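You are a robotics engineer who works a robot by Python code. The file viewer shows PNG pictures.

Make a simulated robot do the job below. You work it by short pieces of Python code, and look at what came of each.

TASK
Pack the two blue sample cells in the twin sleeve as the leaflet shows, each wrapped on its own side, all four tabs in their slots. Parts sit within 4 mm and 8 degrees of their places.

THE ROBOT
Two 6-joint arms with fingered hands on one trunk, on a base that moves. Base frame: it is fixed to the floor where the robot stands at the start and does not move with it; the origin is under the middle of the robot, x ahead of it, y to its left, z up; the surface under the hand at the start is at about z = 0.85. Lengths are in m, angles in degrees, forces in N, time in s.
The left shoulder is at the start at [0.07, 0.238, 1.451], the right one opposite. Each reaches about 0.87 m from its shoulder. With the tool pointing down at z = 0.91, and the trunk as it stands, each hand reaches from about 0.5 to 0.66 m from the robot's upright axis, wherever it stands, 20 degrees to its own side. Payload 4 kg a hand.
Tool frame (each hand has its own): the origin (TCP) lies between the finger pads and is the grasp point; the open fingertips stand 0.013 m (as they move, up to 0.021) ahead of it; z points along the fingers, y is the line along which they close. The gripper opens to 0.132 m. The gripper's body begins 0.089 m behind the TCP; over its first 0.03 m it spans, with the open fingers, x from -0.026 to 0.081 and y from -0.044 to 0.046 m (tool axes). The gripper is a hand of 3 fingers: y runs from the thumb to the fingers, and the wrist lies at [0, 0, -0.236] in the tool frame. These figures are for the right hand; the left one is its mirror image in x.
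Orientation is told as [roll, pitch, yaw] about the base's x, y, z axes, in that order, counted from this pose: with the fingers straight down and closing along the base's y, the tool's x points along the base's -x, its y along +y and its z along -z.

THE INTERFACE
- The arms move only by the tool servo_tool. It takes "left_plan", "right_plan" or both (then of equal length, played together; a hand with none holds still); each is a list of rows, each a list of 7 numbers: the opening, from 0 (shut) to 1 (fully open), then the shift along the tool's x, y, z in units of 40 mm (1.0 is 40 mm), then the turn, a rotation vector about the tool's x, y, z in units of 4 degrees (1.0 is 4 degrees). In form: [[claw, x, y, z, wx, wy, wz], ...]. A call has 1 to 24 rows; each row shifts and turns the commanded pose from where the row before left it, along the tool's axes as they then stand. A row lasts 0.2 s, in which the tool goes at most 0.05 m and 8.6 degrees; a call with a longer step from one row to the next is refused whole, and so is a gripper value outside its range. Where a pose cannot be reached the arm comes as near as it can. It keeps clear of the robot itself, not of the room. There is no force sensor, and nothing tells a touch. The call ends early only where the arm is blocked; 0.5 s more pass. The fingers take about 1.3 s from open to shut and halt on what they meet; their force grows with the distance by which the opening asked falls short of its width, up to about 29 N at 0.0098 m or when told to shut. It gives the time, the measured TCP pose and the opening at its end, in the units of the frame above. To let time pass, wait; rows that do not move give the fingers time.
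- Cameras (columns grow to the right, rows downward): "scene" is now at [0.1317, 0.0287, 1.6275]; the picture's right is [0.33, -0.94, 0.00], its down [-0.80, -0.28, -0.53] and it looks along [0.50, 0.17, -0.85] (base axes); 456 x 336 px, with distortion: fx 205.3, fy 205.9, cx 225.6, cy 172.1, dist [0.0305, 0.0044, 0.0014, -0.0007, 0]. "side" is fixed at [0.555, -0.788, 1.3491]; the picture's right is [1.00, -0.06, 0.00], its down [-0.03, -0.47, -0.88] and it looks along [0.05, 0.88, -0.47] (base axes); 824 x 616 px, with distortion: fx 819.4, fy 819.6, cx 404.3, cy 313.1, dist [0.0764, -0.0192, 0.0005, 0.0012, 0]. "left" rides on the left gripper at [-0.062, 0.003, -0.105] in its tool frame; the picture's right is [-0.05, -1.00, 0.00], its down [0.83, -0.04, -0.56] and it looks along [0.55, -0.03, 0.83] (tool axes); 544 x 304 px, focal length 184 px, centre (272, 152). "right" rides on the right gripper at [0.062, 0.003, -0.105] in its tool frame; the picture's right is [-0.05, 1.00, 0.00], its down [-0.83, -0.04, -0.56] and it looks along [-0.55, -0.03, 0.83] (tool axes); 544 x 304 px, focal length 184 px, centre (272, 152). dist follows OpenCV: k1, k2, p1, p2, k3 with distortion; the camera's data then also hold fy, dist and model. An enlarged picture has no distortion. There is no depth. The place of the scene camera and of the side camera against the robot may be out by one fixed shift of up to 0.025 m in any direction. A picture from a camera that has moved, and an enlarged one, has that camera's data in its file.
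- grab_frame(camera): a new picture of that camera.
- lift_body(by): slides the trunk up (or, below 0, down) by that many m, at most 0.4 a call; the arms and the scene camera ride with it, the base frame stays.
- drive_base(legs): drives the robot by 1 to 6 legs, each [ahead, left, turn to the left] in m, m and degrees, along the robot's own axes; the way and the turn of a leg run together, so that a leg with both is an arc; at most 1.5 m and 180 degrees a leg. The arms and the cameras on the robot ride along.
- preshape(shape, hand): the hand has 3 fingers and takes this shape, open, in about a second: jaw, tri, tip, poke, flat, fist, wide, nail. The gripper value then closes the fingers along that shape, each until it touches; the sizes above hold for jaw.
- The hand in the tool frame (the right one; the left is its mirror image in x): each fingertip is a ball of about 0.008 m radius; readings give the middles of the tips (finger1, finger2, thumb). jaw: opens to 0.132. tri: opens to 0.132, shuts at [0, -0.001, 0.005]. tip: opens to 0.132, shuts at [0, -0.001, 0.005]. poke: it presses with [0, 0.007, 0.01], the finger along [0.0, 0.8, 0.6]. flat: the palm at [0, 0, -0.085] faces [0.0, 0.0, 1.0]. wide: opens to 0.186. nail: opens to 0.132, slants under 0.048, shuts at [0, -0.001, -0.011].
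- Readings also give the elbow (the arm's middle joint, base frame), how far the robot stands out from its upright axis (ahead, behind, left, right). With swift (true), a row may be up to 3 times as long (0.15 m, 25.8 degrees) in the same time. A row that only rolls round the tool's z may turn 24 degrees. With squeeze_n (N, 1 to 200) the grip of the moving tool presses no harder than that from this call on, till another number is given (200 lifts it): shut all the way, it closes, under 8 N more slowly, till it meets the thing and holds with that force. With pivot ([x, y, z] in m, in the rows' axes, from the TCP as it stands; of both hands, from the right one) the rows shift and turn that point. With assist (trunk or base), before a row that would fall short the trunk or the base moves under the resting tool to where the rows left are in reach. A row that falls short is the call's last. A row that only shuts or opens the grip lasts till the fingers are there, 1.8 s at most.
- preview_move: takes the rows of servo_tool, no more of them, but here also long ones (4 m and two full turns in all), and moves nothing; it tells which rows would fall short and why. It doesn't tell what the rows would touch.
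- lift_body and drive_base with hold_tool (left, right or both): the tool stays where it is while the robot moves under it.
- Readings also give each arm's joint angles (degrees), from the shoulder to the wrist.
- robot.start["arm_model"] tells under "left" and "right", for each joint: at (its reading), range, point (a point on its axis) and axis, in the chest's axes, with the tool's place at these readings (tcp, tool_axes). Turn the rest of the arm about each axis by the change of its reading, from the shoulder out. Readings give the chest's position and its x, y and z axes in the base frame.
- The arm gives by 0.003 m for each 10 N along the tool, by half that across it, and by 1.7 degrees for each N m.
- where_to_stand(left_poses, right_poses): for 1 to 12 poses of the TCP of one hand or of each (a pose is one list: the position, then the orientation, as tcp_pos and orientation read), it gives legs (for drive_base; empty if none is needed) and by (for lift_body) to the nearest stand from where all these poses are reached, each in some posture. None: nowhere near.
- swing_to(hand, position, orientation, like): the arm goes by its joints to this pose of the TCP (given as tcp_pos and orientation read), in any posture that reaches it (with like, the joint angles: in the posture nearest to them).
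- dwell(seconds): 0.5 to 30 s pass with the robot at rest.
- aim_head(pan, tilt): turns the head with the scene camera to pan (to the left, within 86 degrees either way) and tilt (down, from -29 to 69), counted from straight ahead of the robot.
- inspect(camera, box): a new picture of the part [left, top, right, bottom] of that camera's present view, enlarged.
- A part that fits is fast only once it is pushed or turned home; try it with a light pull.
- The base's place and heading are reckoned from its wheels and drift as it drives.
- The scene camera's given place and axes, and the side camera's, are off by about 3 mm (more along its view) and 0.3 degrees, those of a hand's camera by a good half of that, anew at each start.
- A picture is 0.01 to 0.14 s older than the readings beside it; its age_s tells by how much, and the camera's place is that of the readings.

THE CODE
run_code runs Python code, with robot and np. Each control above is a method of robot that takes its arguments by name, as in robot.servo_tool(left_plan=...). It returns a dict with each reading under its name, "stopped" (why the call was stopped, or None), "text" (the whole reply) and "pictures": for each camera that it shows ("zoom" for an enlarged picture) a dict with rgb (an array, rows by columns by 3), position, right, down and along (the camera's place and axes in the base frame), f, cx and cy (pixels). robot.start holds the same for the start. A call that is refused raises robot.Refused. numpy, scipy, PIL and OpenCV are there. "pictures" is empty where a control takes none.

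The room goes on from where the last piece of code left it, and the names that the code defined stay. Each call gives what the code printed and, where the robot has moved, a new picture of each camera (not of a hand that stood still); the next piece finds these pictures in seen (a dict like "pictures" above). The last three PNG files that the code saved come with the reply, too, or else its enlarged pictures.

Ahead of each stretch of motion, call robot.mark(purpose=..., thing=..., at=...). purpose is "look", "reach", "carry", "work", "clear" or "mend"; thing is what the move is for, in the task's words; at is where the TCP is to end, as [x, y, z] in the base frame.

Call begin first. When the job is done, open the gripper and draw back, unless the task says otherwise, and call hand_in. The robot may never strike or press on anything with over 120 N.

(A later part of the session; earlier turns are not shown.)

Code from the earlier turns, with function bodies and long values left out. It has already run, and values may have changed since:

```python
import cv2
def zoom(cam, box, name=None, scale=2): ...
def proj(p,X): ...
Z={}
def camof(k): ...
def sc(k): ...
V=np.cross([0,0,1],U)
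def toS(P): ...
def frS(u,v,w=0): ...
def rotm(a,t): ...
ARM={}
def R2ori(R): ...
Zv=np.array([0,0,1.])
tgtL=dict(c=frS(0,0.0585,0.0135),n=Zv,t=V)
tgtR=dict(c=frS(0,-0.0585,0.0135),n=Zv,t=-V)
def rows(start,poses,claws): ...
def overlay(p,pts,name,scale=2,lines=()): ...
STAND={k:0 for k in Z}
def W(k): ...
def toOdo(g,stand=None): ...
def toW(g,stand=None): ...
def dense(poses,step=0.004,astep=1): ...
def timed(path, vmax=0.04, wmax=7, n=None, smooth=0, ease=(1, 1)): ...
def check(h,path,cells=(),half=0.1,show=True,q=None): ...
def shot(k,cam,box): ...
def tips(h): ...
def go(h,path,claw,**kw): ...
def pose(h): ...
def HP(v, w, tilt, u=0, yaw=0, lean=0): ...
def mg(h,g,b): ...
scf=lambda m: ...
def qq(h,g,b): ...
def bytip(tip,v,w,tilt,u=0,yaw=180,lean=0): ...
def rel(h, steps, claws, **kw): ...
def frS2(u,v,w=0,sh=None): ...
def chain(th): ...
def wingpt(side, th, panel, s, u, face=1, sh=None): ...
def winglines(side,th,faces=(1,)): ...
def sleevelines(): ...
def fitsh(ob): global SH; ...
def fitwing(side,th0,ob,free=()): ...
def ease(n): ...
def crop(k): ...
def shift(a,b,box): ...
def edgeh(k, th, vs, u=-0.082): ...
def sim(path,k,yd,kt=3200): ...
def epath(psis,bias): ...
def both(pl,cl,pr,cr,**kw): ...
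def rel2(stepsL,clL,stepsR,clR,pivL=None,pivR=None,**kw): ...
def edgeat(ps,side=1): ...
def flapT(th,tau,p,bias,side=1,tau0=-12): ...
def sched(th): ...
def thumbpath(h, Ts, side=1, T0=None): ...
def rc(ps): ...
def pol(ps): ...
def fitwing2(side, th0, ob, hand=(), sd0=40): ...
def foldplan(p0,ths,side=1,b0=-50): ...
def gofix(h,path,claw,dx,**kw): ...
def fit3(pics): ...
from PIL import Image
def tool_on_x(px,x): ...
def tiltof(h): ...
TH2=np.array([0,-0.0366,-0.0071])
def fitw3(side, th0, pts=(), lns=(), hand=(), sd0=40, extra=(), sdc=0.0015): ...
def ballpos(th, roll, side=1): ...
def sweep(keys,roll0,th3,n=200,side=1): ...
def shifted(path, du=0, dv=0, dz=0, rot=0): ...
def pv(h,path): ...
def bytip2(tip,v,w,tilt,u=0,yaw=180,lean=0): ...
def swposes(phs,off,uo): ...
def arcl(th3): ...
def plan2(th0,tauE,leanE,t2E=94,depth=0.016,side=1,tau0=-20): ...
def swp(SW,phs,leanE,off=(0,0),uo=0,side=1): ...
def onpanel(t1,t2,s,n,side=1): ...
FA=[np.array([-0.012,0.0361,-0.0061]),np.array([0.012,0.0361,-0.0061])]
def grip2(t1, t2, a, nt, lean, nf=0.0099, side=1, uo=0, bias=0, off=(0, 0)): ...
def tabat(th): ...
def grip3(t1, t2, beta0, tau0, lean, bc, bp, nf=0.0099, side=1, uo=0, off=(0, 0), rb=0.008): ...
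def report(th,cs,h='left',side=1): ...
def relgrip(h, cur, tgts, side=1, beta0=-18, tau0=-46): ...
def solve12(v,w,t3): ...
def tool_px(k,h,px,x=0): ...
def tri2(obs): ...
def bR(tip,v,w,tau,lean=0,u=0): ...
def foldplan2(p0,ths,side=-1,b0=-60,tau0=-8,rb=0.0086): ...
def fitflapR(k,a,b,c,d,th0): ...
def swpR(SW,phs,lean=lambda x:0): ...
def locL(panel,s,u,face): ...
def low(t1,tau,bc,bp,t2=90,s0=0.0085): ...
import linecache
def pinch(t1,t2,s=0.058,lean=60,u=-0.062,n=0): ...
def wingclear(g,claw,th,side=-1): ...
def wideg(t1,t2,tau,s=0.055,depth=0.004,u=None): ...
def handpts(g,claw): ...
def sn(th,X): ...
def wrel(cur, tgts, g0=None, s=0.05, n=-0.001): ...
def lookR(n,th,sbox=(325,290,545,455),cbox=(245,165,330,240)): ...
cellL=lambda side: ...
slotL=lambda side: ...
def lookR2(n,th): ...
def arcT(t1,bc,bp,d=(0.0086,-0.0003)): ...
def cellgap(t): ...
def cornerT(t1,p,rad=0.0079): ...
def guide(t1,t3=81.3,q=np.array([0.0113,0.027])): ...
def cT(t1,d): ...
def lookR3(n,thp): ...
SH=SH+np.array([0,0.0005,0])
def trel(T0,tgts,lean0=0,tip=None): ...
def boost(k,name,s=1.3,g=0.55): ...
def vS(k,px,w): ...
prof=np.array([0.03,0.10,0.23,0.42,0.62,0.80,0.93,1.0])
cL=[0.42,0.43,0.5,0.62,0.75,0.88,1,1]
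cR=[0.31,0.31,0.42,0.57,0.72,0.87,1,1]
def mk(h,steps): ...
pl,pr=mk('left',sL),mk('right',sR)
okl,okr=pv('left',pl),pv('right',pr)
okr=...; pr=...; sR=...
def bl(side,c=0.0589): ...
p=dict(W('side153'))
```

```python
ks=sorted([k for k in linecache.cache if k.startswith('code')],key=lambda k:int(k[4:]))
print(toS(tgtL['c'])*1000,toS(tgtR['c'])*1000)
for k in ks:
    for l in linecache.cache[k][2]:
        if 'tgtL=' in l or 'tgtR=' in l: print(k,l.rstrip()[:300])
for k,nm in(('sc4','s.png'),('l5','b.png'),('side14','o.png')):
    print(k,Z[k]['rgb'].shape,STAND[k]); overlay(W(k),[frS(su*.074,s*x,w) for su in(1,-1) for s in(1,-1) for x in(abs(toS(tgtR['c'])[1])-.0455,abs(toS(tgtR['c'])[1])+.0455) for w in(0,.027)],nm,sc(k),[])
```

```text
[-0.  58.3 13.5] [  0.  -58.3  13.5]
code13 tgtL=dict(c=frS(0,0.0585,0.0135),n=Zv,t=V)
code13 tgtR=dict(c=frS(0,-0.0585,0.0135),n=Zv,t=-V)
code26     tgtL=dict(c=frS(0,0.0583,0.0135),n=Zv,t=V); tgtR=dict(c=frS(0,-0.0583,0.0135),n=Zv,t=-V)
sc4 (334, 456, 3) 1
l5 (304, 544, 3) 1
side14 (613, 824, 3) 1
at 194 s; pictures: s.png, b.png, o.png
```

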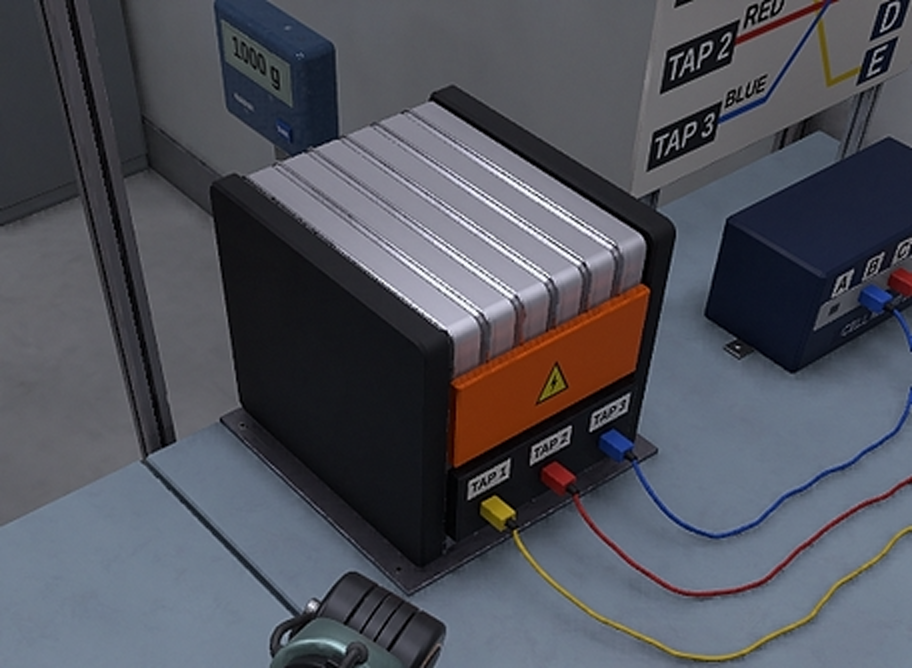

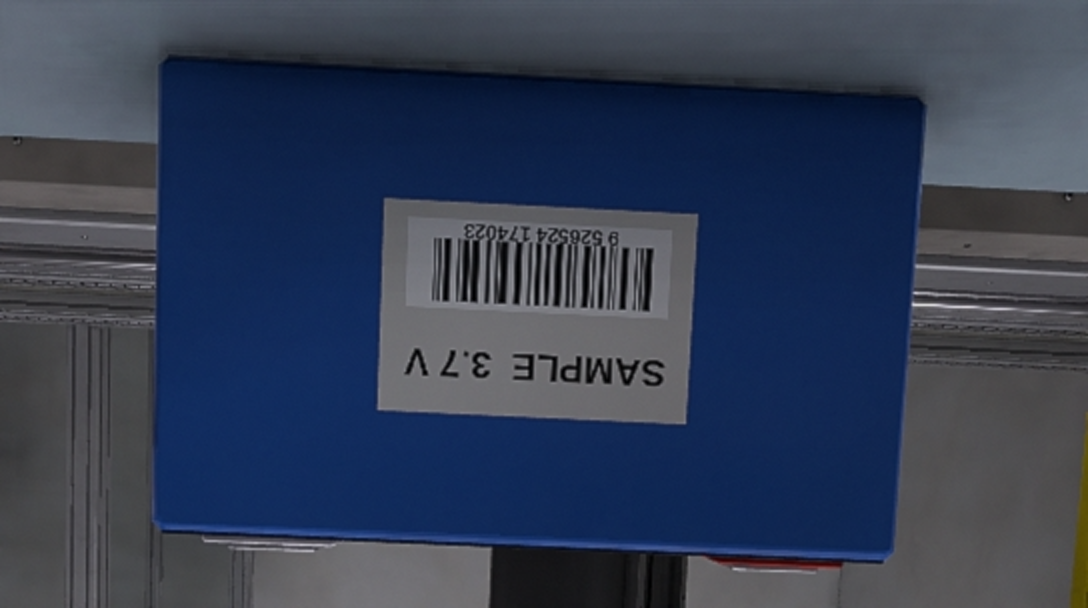

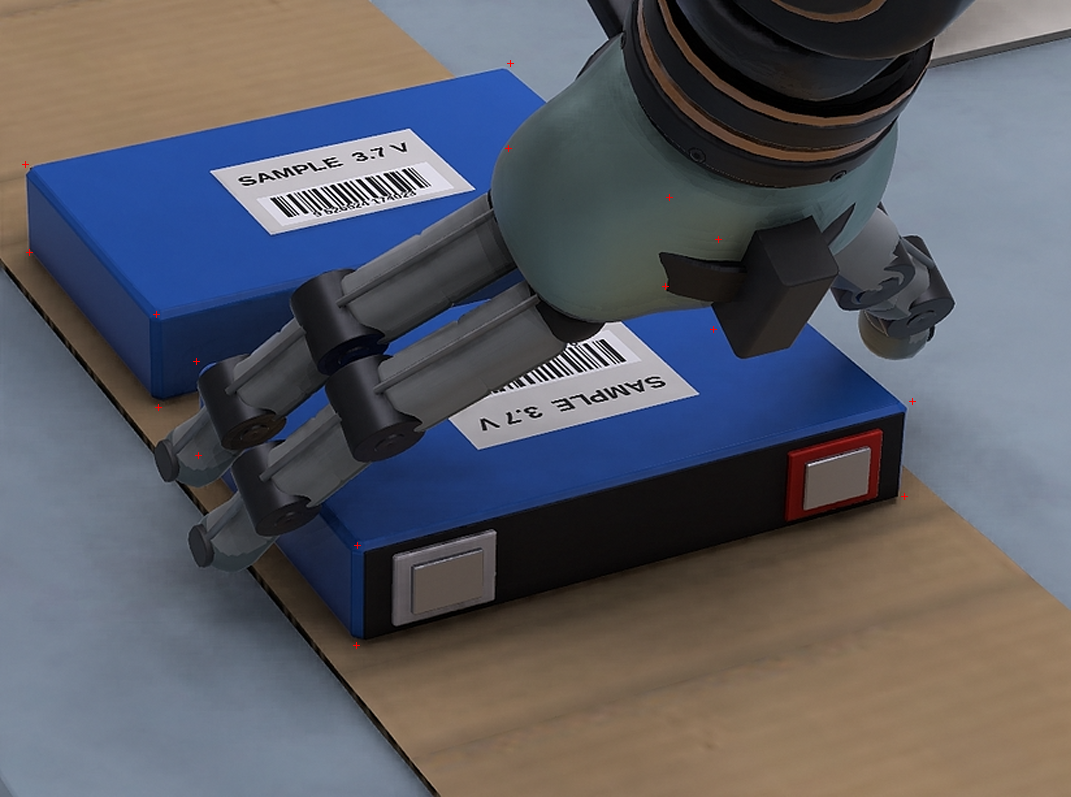

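```python
boxes={'scA':[230,200,242,212],'scB':[255,209,269,218],'scC':[282,219,293,228]}
ims=[]
for k,b in boxes.items():
    shot(k,'scene',b); print(k,Z[k]['rgb'].shape,Z[k]['f'])
for k,nm in zip(boxes,('s.png','b.png','o.png')):
    p=dict(W(k)); p['rgb']=(255*(p['rgb']/255.)**0.55).astype(np.uint8)
    overlay(p,[frS2(-.074,s*x,0.002) for s in(1,-1) for x in(.010,.015,.020,.100,.105,.110)]+[frS2(-.082,s*x,0) for s in(1,-1) for x in(.1105,.1135)],nm,2,[])
print(toS(W('scB')['position']))
```

```text
scA (334, 456, 3) 3246.8
scB (334, 456, 3) 3246.8
scC (334, 456, 3) 3246.8
[-0.3724  0.0246  0.7589]
at 194 s; pictures: s.png, b.png, o.png
```

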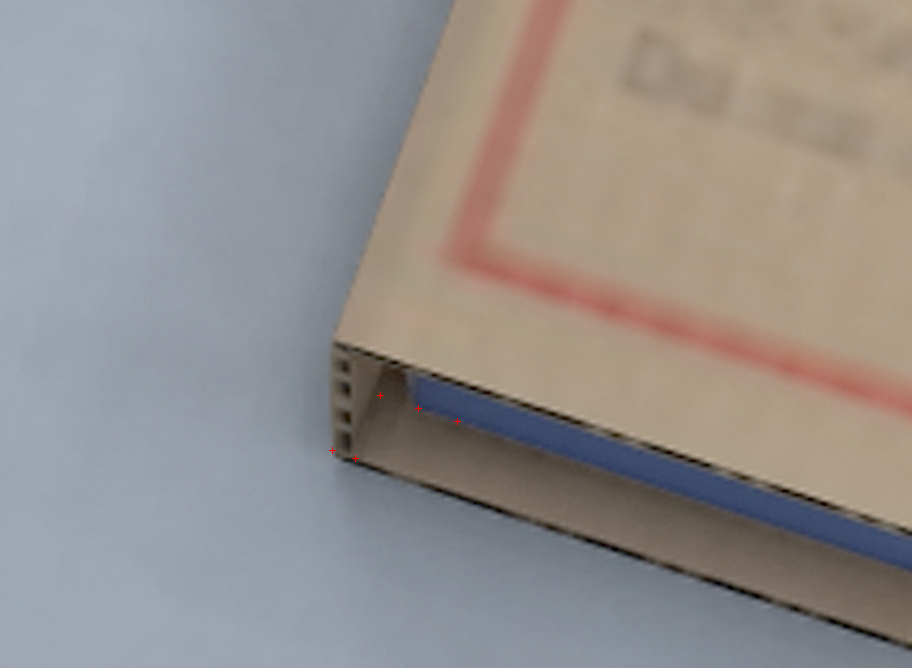

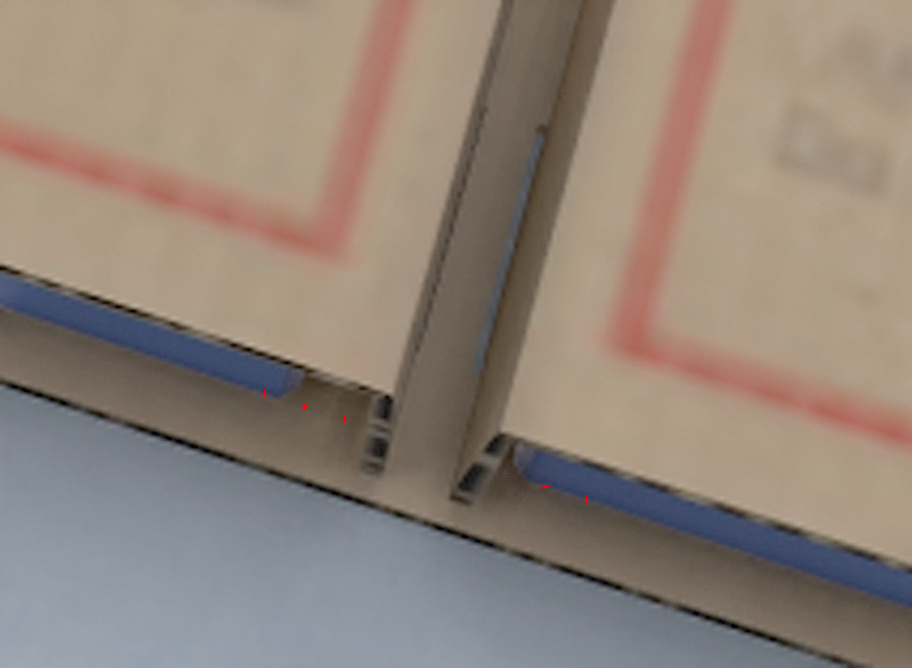

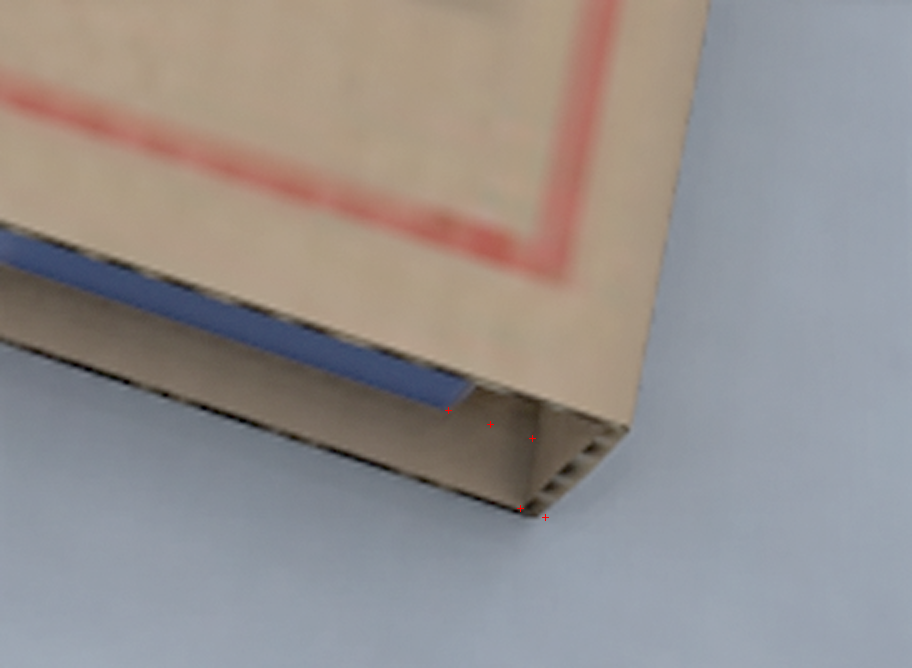

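```python
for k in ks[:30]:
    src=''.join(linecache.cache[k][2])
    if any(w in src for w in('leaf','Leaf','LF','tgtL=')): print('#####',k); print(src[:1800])
shot('scL','scene',[165,60,272,155]); Image.fromarray(Z['scL']['rgb']).resize((912,int(912*Z['scL']['rgb'].shape[0]/456))).save('s.png')
```

```text
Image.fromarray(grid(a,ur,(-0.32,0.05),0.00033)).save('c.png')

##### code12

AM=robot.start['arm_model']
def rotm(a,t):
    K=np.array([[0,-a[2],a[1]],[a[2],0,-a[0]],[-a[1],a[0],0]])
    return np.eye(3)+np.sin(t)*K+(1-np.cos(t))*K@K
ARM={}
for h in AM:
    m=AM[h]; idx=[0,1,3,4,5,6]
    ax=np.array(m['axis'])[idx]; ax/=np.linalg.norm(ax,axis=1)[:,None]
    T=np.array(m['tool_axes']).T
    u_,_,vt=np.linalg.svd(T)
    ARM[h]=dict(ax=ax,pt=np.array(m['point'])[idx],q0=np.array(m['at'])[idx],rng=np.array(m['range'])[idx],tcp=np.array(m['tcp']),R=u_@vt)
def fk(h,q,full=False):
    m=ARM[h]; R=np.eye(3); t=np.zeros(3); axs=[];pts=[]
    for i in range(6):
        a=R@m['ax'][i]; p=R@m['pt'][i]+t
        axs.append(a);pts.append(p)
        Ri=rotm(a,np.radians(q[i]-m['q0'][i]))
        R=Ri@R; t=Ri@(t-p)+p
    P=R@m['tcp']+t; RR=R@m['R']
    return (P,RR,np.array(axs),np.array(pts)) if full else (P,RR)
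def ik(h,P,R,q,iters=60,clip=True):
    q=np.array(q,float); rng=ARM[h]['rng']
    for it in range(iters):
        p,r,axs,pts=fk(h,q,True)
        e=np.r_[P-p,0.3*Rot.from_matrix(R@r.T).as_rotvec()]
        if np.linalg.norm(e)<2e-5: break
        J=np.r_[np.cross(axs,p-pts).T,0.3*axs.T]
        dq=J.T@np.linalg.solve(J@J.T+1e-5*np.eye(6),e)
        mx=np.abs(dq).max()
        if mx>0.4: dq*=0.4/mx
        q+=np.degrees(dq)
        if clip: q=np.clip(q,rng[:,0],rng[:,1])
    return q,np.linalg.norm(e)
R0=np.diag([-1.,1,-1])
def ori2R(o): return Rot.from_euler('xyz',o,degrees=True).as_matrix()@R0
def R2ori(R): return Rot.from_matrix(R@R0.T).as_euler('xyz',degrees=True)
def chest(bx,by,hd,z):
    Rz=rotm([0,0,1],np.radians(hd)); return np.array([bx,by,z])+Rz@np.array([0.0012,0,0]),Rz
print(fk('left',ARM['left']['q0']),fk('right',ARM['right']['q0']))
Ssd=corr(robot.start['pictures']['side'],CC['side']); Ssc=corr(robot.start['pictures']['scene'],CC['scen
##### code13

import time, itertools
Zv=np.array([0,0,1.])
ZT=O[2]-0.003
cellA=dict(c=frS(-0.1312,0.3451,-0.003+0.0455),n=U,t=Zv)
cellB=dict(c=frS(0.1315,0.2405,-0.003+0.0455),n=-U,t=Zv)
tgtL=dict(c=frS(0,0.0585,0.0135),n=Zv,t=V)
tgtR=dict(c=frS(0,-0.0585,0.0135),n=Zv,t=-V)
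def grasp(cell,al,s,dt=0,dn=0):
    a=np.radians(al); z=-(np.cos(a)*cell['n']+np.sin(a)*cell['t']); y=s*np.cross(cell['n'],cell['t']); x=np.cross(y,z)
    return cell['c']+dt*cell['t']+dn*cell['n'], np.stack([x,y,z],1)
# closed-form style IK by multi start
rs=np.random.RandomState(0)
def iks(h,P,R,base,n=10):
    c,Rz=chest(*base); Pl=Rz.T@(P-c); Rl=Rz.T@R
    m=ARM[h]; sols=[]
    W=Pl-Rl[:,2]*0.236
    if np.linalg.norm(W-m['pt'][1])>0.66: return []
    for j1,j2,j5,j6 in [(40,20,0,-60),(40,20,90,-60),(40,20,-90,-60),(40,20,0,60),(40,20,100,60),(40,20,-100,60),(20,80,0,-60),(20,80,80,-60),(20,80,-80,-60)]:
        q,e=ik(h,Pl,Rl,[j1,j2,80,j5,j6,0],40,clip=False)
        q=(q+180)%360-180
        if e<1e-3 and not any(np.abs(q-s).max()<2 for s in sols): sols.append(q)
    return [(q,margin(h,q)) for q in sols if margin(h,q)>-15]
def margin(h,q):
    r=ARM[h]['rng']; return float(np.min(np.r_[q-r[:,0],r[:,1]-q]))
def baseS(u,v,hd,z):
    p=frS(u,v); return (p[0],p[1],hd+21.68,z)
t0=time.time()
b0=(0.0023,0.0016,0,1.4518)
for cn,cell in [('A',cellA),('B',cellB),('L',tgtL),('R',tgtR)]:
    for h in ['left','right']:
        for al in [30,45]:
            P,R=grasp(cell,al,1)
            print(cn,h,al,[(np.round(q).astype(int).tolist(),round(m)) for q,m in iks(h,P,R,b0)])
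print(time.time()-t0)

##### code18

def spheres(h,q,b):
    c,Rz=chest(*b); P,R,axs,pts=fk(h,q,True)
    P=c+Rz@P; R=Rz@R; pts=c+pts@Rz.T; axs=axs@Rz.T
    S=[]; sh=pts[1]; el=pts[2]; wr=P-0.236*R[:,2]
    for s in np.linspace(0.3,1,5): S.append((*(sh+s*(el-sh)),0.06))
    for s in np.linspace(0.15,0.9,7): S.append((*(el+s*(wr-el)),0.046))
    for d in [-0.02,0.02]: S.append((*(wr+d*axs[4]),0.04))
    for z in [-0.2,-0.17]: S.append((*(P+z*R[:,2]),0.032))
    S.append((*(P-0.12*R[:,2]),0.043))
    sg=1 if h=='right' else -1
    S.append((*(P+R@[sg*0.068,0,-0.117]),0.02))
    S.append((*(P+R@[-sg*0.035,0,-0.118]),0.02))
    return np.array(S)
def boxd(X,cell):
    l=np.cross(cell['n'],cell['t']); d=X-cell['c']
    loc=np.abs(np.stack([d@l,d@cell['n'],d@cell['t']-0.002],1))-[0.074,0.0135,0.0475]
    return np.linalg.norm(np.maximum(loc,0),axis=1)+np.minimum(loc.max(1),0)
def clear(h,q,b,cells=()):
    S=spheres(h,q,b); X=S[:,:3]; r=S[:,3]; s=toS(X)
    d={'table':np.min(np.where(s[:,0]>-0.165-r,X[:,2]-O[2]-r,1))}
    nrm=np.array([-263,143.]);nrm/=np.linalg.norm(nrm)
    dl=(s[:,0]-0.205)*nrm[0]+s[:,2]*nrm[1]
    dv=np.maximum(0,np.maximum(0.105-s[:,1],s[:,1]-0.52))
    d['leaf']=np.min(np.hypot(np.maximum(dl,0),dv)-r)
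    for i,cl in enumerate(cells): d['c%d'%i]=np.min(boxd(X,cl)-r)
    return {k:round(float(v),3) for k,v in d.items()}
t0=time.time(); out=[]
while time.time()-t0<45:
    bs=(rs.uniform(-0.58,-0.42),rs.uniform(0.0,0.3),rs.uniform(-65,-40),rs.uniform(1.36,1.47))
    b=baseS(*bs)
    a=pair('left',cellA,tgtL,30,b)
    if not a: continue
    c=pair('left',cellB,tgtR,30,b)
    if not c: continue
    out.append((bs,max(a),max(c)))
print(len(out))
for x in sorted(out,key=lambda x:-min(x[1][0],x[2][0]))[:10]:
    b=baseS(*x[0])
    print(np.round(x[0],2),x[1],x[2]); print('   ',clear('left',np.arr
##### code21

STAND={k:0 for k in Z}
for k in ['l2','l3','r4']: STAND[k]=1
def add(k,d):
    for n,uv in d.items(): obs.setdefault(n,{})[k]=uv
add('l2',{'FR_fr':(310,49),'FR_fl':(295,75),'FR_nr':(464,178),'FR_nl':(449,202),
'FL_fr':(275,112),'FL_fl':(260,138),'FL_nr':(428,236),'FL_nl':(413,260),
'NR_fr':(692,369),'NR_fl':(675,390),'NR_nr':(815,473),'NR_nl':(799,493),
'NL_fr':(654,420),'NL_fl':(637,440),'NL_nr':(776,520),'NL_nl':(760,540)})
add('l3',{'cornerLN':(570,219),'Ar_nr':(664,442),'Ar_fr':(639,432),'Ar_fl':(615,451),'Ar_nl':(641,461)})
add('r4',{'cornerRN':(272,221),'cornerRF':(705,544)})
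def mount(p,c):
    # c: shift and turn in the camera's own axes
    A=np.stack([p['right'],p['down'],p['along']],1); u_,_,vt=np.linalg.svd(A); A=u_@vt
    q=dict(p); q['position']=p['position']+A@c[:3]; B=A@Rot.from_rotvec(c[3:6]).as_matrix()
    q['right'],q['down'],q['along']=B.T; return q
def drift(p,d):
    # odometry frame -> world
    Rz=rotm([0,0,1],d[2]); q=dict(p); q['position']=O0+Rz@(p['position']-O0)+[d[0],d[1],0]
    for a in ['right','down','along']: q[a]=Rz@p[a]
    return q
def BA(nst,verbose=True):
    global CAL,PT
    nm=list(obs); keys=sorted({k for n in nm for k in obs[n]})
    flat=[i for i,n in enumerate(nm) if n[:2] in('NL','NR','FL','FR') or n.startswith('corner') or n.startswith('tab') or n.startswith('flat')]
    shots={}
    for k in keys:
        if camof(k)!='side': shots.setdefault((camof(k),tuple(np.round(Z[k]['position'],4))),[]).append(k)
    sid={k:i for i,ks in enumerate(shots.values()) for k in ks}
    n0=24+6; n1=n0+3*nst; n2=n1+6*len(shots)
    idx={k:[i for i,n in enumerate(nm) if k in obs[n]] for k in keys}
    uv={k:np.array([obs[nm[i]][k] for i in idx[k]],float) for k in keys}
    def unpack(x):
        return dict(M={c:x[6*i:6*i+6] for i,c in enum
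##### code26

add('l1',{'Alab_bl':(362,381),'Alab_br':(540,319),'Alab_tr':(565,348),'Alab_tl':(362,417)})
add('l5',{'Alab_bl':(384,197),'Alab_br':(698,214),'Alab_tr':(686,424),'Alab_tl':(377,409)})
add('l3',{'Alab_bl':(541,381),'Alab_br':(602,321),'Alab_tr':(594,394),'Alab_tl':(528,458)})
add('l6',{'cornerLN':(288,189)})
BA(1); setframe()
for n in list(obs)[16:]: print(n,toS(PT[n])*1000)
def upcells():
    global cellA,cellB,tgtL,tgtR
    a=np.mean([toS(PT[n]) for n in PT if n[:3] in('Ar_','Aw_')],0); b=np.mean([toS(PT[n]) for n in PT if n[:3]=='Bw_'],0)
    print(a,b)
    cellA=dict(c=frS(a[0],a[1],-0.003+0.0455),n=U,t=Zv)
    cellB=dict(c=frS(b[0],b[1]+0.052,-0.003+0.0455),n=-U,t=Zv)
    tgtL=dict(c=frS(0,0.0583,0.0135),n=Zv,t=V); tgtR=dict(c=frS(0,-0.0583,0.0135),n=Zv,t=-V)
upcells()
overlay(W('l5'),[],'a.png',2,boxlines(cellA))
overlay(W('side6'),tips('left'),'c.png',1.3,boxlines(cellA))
at 194 s; pictures: s.png
```

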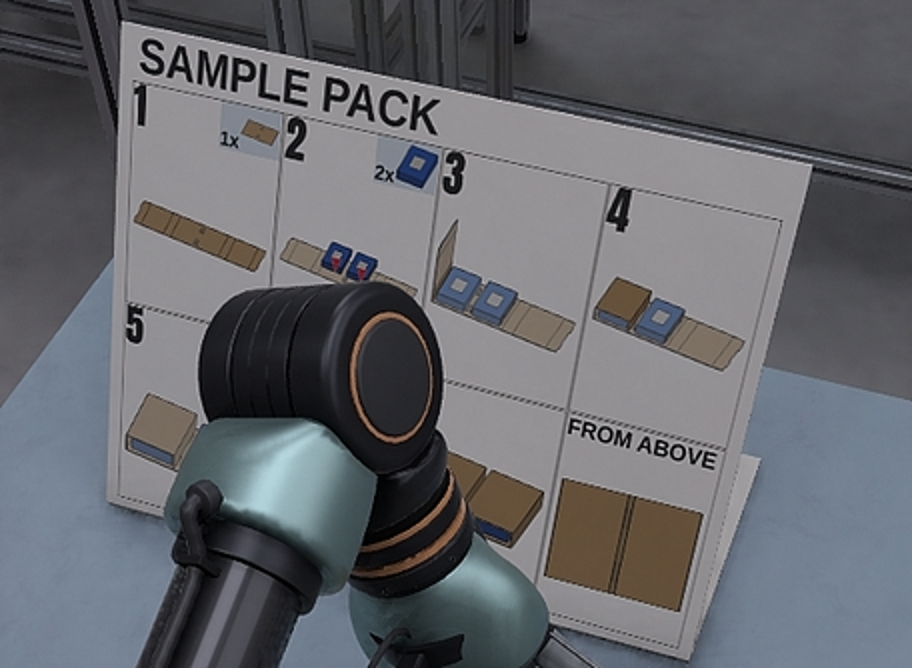

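```python
shot('scL3','scene',[214,88,240,114]); shot('scL4','scene',[234,93,260,119])
for k,nm in(('scL3','s.png'),('scL4','b.png')):
    im=Image.fromarray(Z[k]['rgb']); im.resize((im.width*2,im.height*2),Image.LANCZOS).save(nm)
for k in Z:
    if camof(k) in('side','left','right') and k not in('a','b'):
        p=W(k); q=proj(p,[frS(0.29,0.27,0.15)])[0]; h,w=Z[k]['rgb'].shape[:2]
        X=frS(0.29,0.27,0.15)-p['position']; d=X@p['along']
        if d>0 and 0<q[0]<w and 0<q[1]<h: print(k,np.round(q),round(p['f']/d/1000,2))
Image.fromarray(robot.grab_frame(camera='right')['pictures']['right']['rgb']).resize((1088,608)).save('o.png')
```

```text
l16 [290. 279.] 1.06
r108 [543. 243.] 0.54
r109 [452. 241.] 0.52
r113 [399. 181.] 0.38
r115 [440. 215.] 0.47
r122 [430. 187.] 0.4
r124 [436. 195.] 0.42
r125 [443. 201.] 0.44
r126 [434. 199.] 0.43
at 194 s; pictures: s.png, b.png, o.png
```

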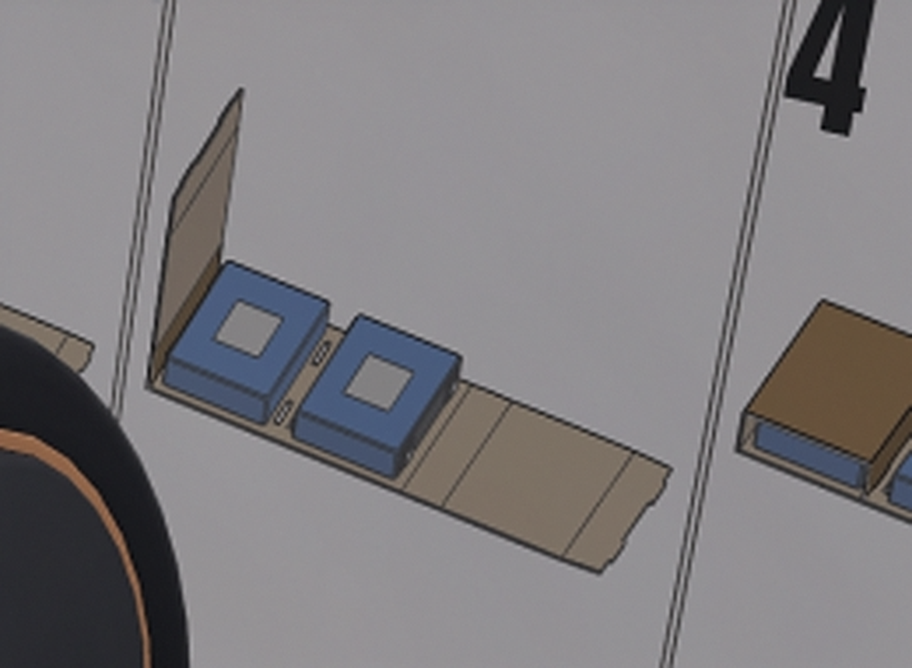

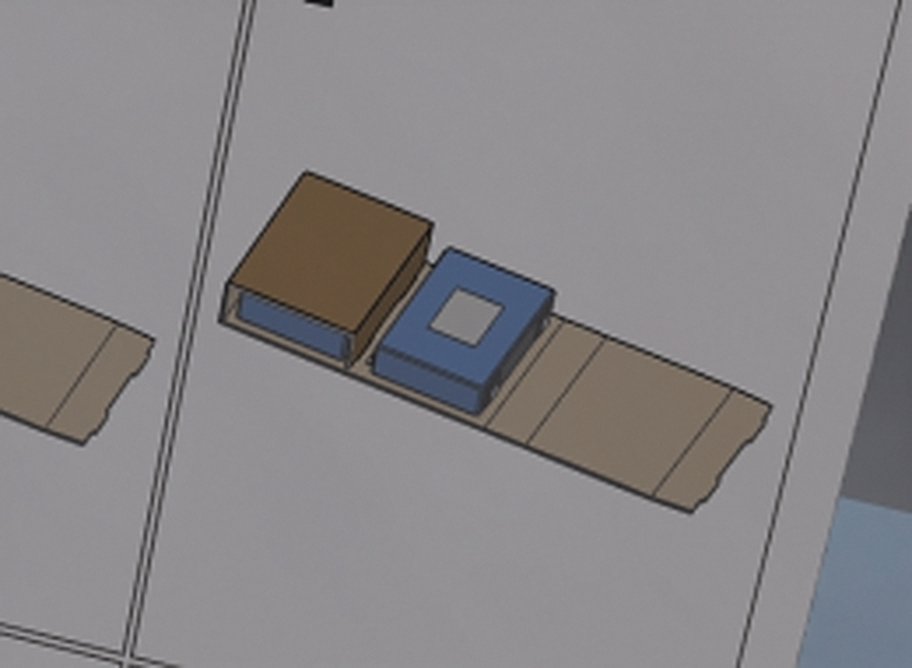

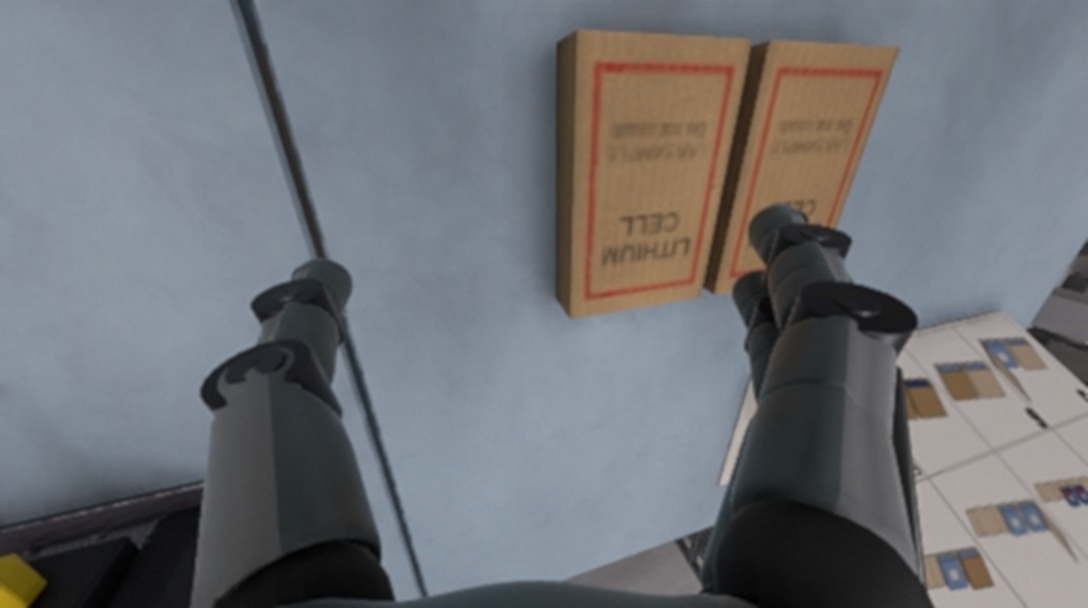

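```python
from scipy import ndimage as ndi
def stack(box,n=6):
    ps=[zoom('scene',box) for _ in range(n)]; return np.mean([p['rgb'].astype(float) for p in ps],0),ps[0]
A,pL=stack([214,88,240,114]); G=A.mean(2)
def samp(I,x,y): return ndi.map_coordinates(I,[np.asarray(y)-0.5,np.asarray(x)-0.5],order=3)
def darkline(a,b,f0=0.15,f1=0.85,hw=2.0,n=25):
    a=np.array(a)/2; b=np.array(b)/2; d=(b-a)/np.linalg.norm(b-a); nn=np.array([-d[1],d[0]]); ts=np.linspace(-hw,hw,41); out=[]
    for f in np.linspace(f0,f1,n):
        c=a+f*(b-a); pr=samp(G,c[0]+ts*nn[0],c[1]+ts*nn[1]); i=np.argmin(ndi.gaussian_filter1d(pr,2)); out.append(c+ts[i]*nn)
    return np.array(out)
# lines: (image ends, model ends as functions of c)
LN=[]
def addl(a,b,fa,fb,**k): LN.append((darkline(a,b,**k),fa,fb))
addl((402,490),(469,385),lambda c:(-82,-112,0),lambda c:(82,-112,0))
addl((443,508),(511,403),lambda c:(-82,-147,0),lambda c:(82,-147,0))
addl((564,554),(632,451),lambda c:(-82,-253,0),lambda c:(82,-253,0))
addl((469,381),(632,449),lambda c:(82,-112,0),lambda c:(82,-253,0))
for s,q in((1,[(238,299),(281,317),(259,359),(215,340)]),(-1,[(369,351),(414,370),(393,412),(347,393)])):
    m=[(30,20),(30,-20),(-30,-20),(-30,20)]
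    for i in range(4): addl(q[i],q[(i+1)%4],lambda c,s=s,m=m[i]:(m[0],s*c+m[1],27),lambda c,s=s,m=m[(i+1)%4]:(m[0],s*c+m[1],27),n=10)
for s,q in((1,[(229,260),(330,301),(267,398),(165,356)]),(-1,[(358,314),(462,356),(400,454),(294,411)])):
    m=[(74,45.5),(74,-45.5),(-74,-45.5),(-74,45.5)]
    for i in range(4): addl(q[i],q[(i+1)%4],lambda c,s=s,m=m[i]:(m[0],s*c+m[1],27),lambda c,s=s,m=m[(i+1)%4]:(m[0],s*c+m[1],27),n=10,hw=1.5)
im=cv2.resize(A.astype(np.uint8)[110:300,60:350],None,fx=4,fy=4,interpolation=cv2.INTER_CUBIC)
for P_,_,_ in LN:
    for x,y in P_: cv2.circle(im,(int((x-60)*4),int((y-110)*4)),1,(255,0,0),-1)
Image.fromarray(im).save('s.png')
Image.fromarray(cv2.resize(A.astype(np.uint8)[115:260,65:245],None,fx=6,fy=6,interpolation=cv2.INTER_CUBIC)).save('b.png')
def fitl(P_):
    c=P_.mean(0); d=np.linalg.svd(P_-c)[2][0]; return np.cross([*c,1],[*(c+d),1])
def X(l,m): x=np.cross(l,m); return x[:2]/x[2]
Ls=[fitl(l[0]) for l in LN]
cen=[np.mean([X(Ls[o+i],Ls[o+(i+1)%4]) for i in range(4)],0) for o in(4,8,12,16)]; print(np.round(np.array(cen)*2,2))
# along the line through the label centres: crossings of label sides and cell sides
ax=np.cross([*cen[0],1],[*cen[1],1]); d=(cen[1]-cen[0])/np.linalg.norm(cen[1]-cen[0])
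for nm,i in[('labL',7),('labL',5),('labR',11),('labR',9),('cellL',15),('cellL',13),('cellR',19),('cellR',17),('c1',0),('c2',1),('c3',2)]: print(nm,round(float((X(ax,Ls[i])-cen[0])@d)*2,2))
```

```text
[[248.16 328.96]
 [378.81 382.83]
 [247.56 330.08]
 [379.73 384.47]]
labL -25.59
labL 25.59
labR 115.68
labR 166.97
cellL -55.51
cellL 55.72
cellR 87.09
cellR 198.94
c1 221.63
c2 264.99
c3 396.85
at 194 s; pictures: s.png, b.png
```

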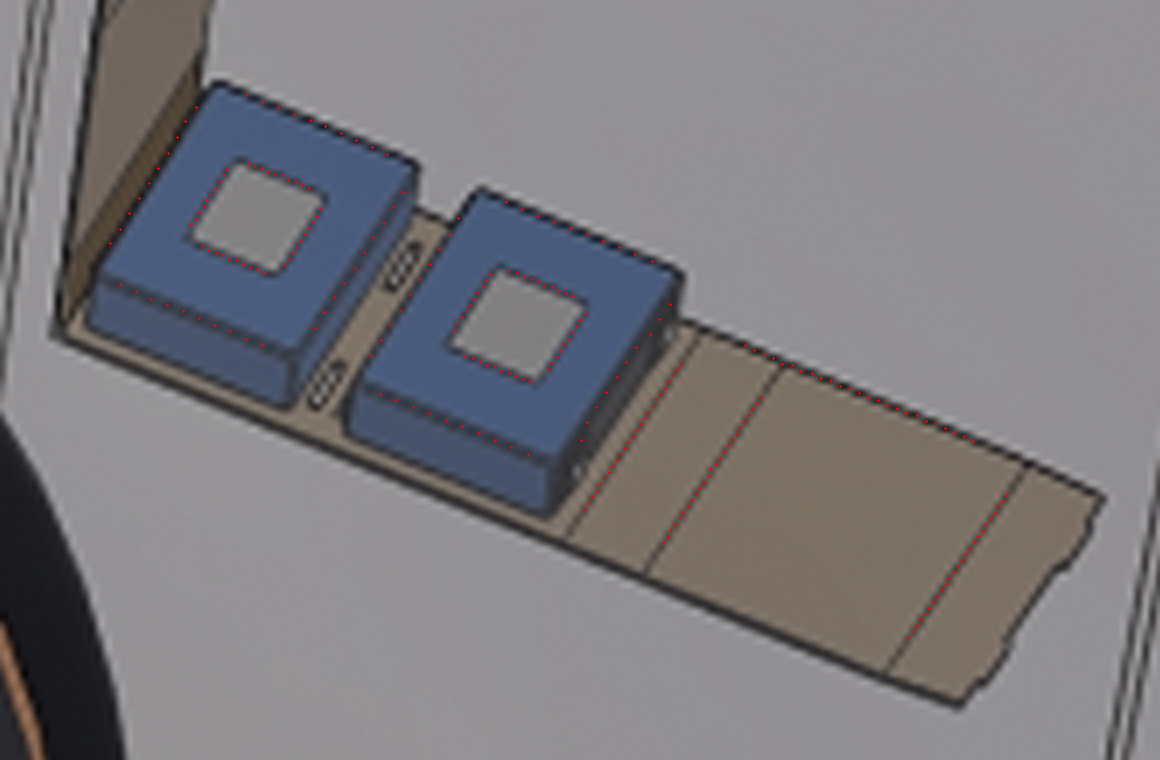

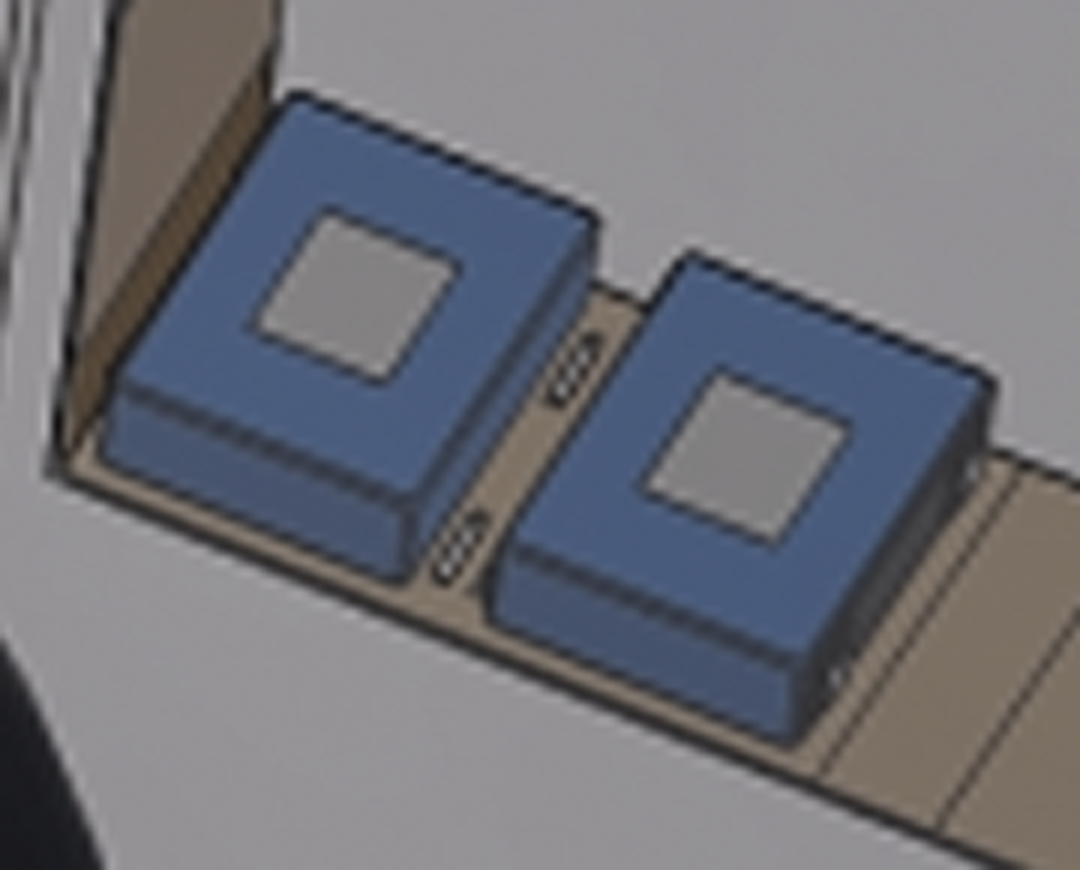

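```python
def nud(u,vs,w,psi,tau=-33):
    R=rotm(Zv,np.radians(psi))@HP(0,0,tau,0,180,0)[1]; X=frS2(u,vs,w); return toOdo((X-R@TH2,R))
for tau in(-30,-35,-40):
    for psi in(25,30,35,45):
        print(tau,psi,'near',pv('left',[nud(-0.108,0.088,0.05,psi,tau),nud(-0.088,0.080,0.0135,psi,tau),nud(-0.078,0.070,0.0135,psi,tau)]),'far',pv('left',[nud(0.108,0.088,0.05,-psi,tau),nud(0.088,0.080,0.0135,-psi,tau),nud(0.078,0.070,0.0135,-psi,tau)]))
check('left',[nud(-0.088,0.080,0.0135,35,-35),nud(0.088,0.080,0.0135,-35,-35),nud(0.108,0.088,0.05,-35,-35)])
for g in[nud(-0.088,0.080,0.0135,35,-35),nud(0.088,0.080,0.0135,-35,-35)]:
    P,R=toW(g); print([np.round(toS(P+R@x)*1000) for x in FA+[np.array([0,0,-0.236]),np.array([-0.07,0,-0.11])]])
```

```text
-30 25 near ('1, 2, 3', "the arm would meet the robot's body", '0.061') far ('1, 2, 3', 'the arm is stretched', '0.026')
-30 30 near ('1, 2, 3', "the arm would meet the robot's body", '0.062') far ('1, 2, 3', 'the arm is stretched', '0.03')
-30 35 near ('1, 2, 3', "the arm would meet the robot's body", '0.064') far ('1, 2, 3', 'the arm is stretched', '0.034')
-30 45 near ('1, 2, 3', "the arm would meet the robot's body", '0.066') far ('1, 2, 3', 'the arm is stretched', '0.039')
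-35 25 near ('1, 2, 3', "the arm would meet the robot's body", '0.04') far ('1, 2, 3', 'the arm is stretched', '0.032')
-35 30 near ('1, 2, 3', "the arm would meet the robot's body", '0.042') far ('1, 2, 3', 'the arm is stretched', '0.037')
-35 35 near ('1, 2, 3', "the arm would meet the robot's body", '0.047') far ('1, 2, 3', 'the arm is stretched', '0.04')
-35 45 near ('1, 2, 3', "the arm would meet the robot's body", '0.054') far ('1, 2, 3', 'the arm is stretched', '0.046')
-40 25 near ('1, 2, 3', "the arm would meet the robot's body", '0.012') far ('1, 2, 3', 'the arm is stretched', '0.038')
-40 30 near ('1, 2, 3', "the arm would meet the robot's body", '0.022') far ('1, 2, 3', 'the arm is stretched', '0.044')
-40 35 near ('1, 2, 3', "the arm would meet the robot's body", '0.031') far ('1, 2, 3', 'the arm is stretched', '0.046')
-40 45 near ('1, 2, 3', "the arm would meet the robot's body", '0.042') far ('1, 2, 3', 'the arm is stretched', '0.052')
[-68  40  29] [-10 -15  93  17 -65 -65] 8  {'table': 0.085, 'leaf': 0.288, 'fing': -0.039}
[69 39 29] [  54   -7    6   25  -79 -126] 4 E {'table': 0.113, 'leaf': 0.154, 'fing': -0.039}
[89 47 65] [  57   -6    6   25  -82 -125] 4 E {'table': 0.146, 'leaf': 0.151, 'fing': -0.002}
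[array([-62.,  11.,  54.]), array([-43.,  25.,  54.]), array([-145.,  151.,  222.]), array([-161.,   51.,  119.])]
[array([45., 24., 54.]), array([64., 11., 54.]), array([147., 150., 222.]), array([ 48., 131., 119.])]
at 194 s; pictures: scene, side
```

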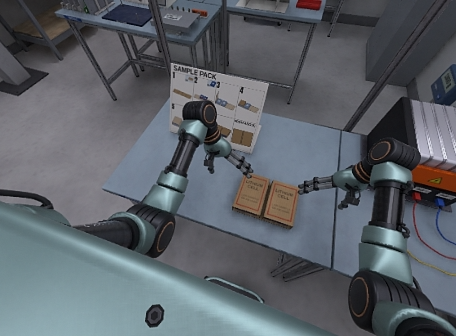

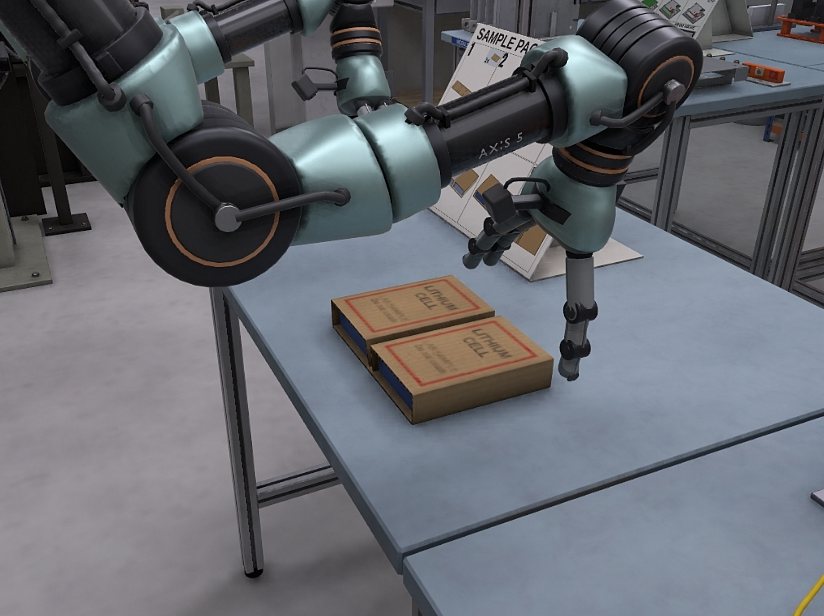

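```python
for tau in(-42,-45,-48,-52):
    print(tau,[(psi,pv('left',[nud(-0.10,0.095,0.04,psi,tau),nud(-0.088,0.088,0.0145,psi,tau),nud(-0.078,0.078,0.0145,psi,tau)])) for psi in(20,24,28,32)])
def P6(g): return [float(x) for x in np.r_[g[0],R2ori(g[1])]]
for tau,psi in((-28,-30),(-30,-25)):
    far=[nud(0.105,0.09,0.055,psi,tau),nud(0.088,0.086,0.0145,psi,tau),nud(0.078,0.076,0.0145,psi,tau)]
    print(robot.preview_move(left_plan=rows(pose('left'),far,0.42))['text'][:420])
    print(robot.where_to_stand(left_poses=[P6(g) for g in far])['text'])
    near=[nud(-0.088,0.088,0.0145,25,-45),nud(-0.078,0.078,0.0145,25,-45)]
    print(robot.where_to_stand(left_poses=[P6(g) for g in far+near])['text'])
print(ARM['left']['rng'])
```

```text
-42 [(20, 'ok'), (24, 'ok'), (28, 'ok'), (32, ('3', "the arm would meet the robot's body", '0.012'))]
-45 [(20, 'ok'), (24, 'ok'), (28, 'ok'), (32, 'ok')]
-48 [(20, 'ok'), (24, 'ok'), (28, 'ok'), (32, 'ok')]
-52 [(20, 'ok'), (24, 'ok'), (28, 'ok'), (32, 'ok')]
left hand would fall short: row 1, 2, 3 (row 1: the arm is stretched; short by 0.023 m and 4.0 degrees; the last pose is in reach with the trunk moved by -0.05 m; with assist the robot looks for a place from which the rows are in reach)
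left fingertips at the last pose, as now bent (base frame): [[0.665, 0.006, 0.911], [0.689, 0.002, 0.911], [0.699, 0.134, 0.842]]
legs: [[0.075, 0.0, 0.0], [0.0, 0.0, -15.0]]
by: -0.1
legs: [[0.075, 0.0, 0.0], [0.0, 0.0, -15.0]]
by: -0.1
left hand would fall short: row 1, 2, 3 (row 1: the arm is stretched; short by 0.021 m and 3.0 degrees; the last pose is in reach with the trunk moved by -0.15 m; with assist the robot looks for a place from which the rows are in reach)
left fingertips at the last pose, as now bent (base frame): [[0.674, 0.005, 0.915], [0.698, 0.003, 0.915], [0.696, 0.133, 0.841]]
legs: [[0.075, 0.0, 0.0], [0.0, 0.0, -15.0]]
by: -0.1
legs: [[0.075, 0.0, 0.0], [0.0, 0.0, -15.0]]
by: -0.1
[[ -66.  170.]
 [ -23.  147.]
 [   2.  144.]
 [-164.  164.]
 [-115.  115.]
 [-172.  172.]]
at 194 s; pictures: scene, side
```

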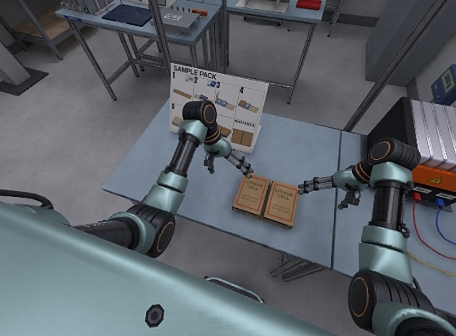

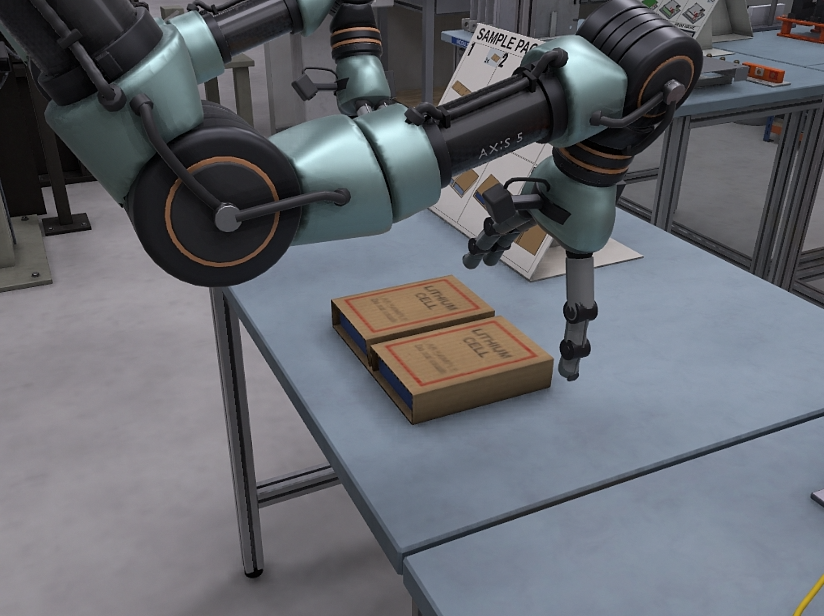

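```python
g0=pose('left')
key=[g0,nud(-0.075,0.150,0.085,14,-34),nud(-0.108,0.108,0.036,27,-43.5),nud(-0.100,0.092,0.0155,30,-45),nud(-0.0875,0.085,0.0145,30,-45)]
pa=timed(dense(key),0.03,7,smooth=0.6); n=len(pa); cl=np.interp(np.arange(n),[0,n-5,n],[0.93,0.42,0.42])
def boxclear(g,c):
    P,R=toW(g); hw=0.008+0.066*c; out=[]
    for x in([0.012,hw,0],[-0.012,hw,0],[0,-hw,-0.005],[0,-hw-0.015,-0.022],[0,-hw-0.03,-0.045]):
        u,v,w=toS(P+R@x); out.append(np.linalg.norm([max(abs(u)-0.082,0),max(abs(v-SH[1])-0.114,0),max(w-0.035,0)]))
    return np.round(np.array(out)*1000).astype(int).tolist()
ok=pv('left',pa); print(n,ok)
for g,c in zip(pa,cl): print(np.round(toS(toW(g)[0])*1000),round(c,2),boxclear(g,c))
if ok=='ok':
    robot.mark(purpose='mend',thing='left cell, nudge it back to its place',at=[float(x) for x in pa[-1][0]])
    r=go('left',pa,cl); print(r['left_fingertips'])
    def lookN(n):
        marks=[frS2(-.074,x,0.002) for x in(.010,.015,.020,.100,.105,.110)]+[frS2(-.082,x,0) for x in(.1105,.1135)]
        shot('scN%d'%n,'scene',[230,198,266,220]); p=dict(W('scN%d'%n)); p['rgb']=(255*(p['rgb']/255.)**0.65).astype(np.uint8); overlay(p,marks+list(tips('left')),'s.png',2,[])
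        shot('lN%d'%n,'left',[250,80,430,200]); p=dict(W('lN%d'%n)); p['rgb']=(255*(p['rgb']/255.)**0.75).astype(np.uint8); overlay(p,marks+list(tips('left')),'b.png',2,[])
        shot('sideN%d'%n,'side',[315,295,390,375]); p=dict(W('sideN%d'%n)); p['rgb']=(255*(p['rgb']/255.)**0.75).astype(np.uint8); overlay(p,marks+list(tips('left')),'o.png',1.3,[])
    lookN(1)
```

```text
9 ok
[-15. 134. 146.] 0.93 [139, 141, 131, 153, 180]
[-29. 126. 133.] 0.8 [126, 127, 111, 132, 159]
[-47. 115. 117.] 0.68 [108, 109, 85, 106, 133]
[-64. 104. 100.] 0.55 [90, 90, 60, 80, 106]
[-76.  90.  83.] 0.42 [70, 70, 36, 54, 80]
[-86.  76.  66.] 0.42 [55, 55, 20, 37, 63]
[-88.  61.  48.] 0.42 [38, 38, 20, 31, 52]
[-79.  50.  37.] 0.42 [27, 27, 11, 23, 40]
[-71.  46.  35.] 0.42 [26, 26, 4, 15, 31]
left t 196.4 S [-71.   46.   36.8] err [0.2 0.2 1.4] [ 0.1 -0.1 -0.2] w 0.0548 q [-11.  -8.  93.  35. -63. -75.]
  tips [[-72.1, 24.3, 63.9], [-51.4, 35.9, 64.2], [-84.5, 69.3, 17.6]]
[[-0.0117, 0.0321, -0.0063], [0.012, 0.0325, -0.0063], [-0.0002, -0.0326, -0.0054]]
at 196 s; pictures: scene, left, side, s.png, b.png, o.png
```

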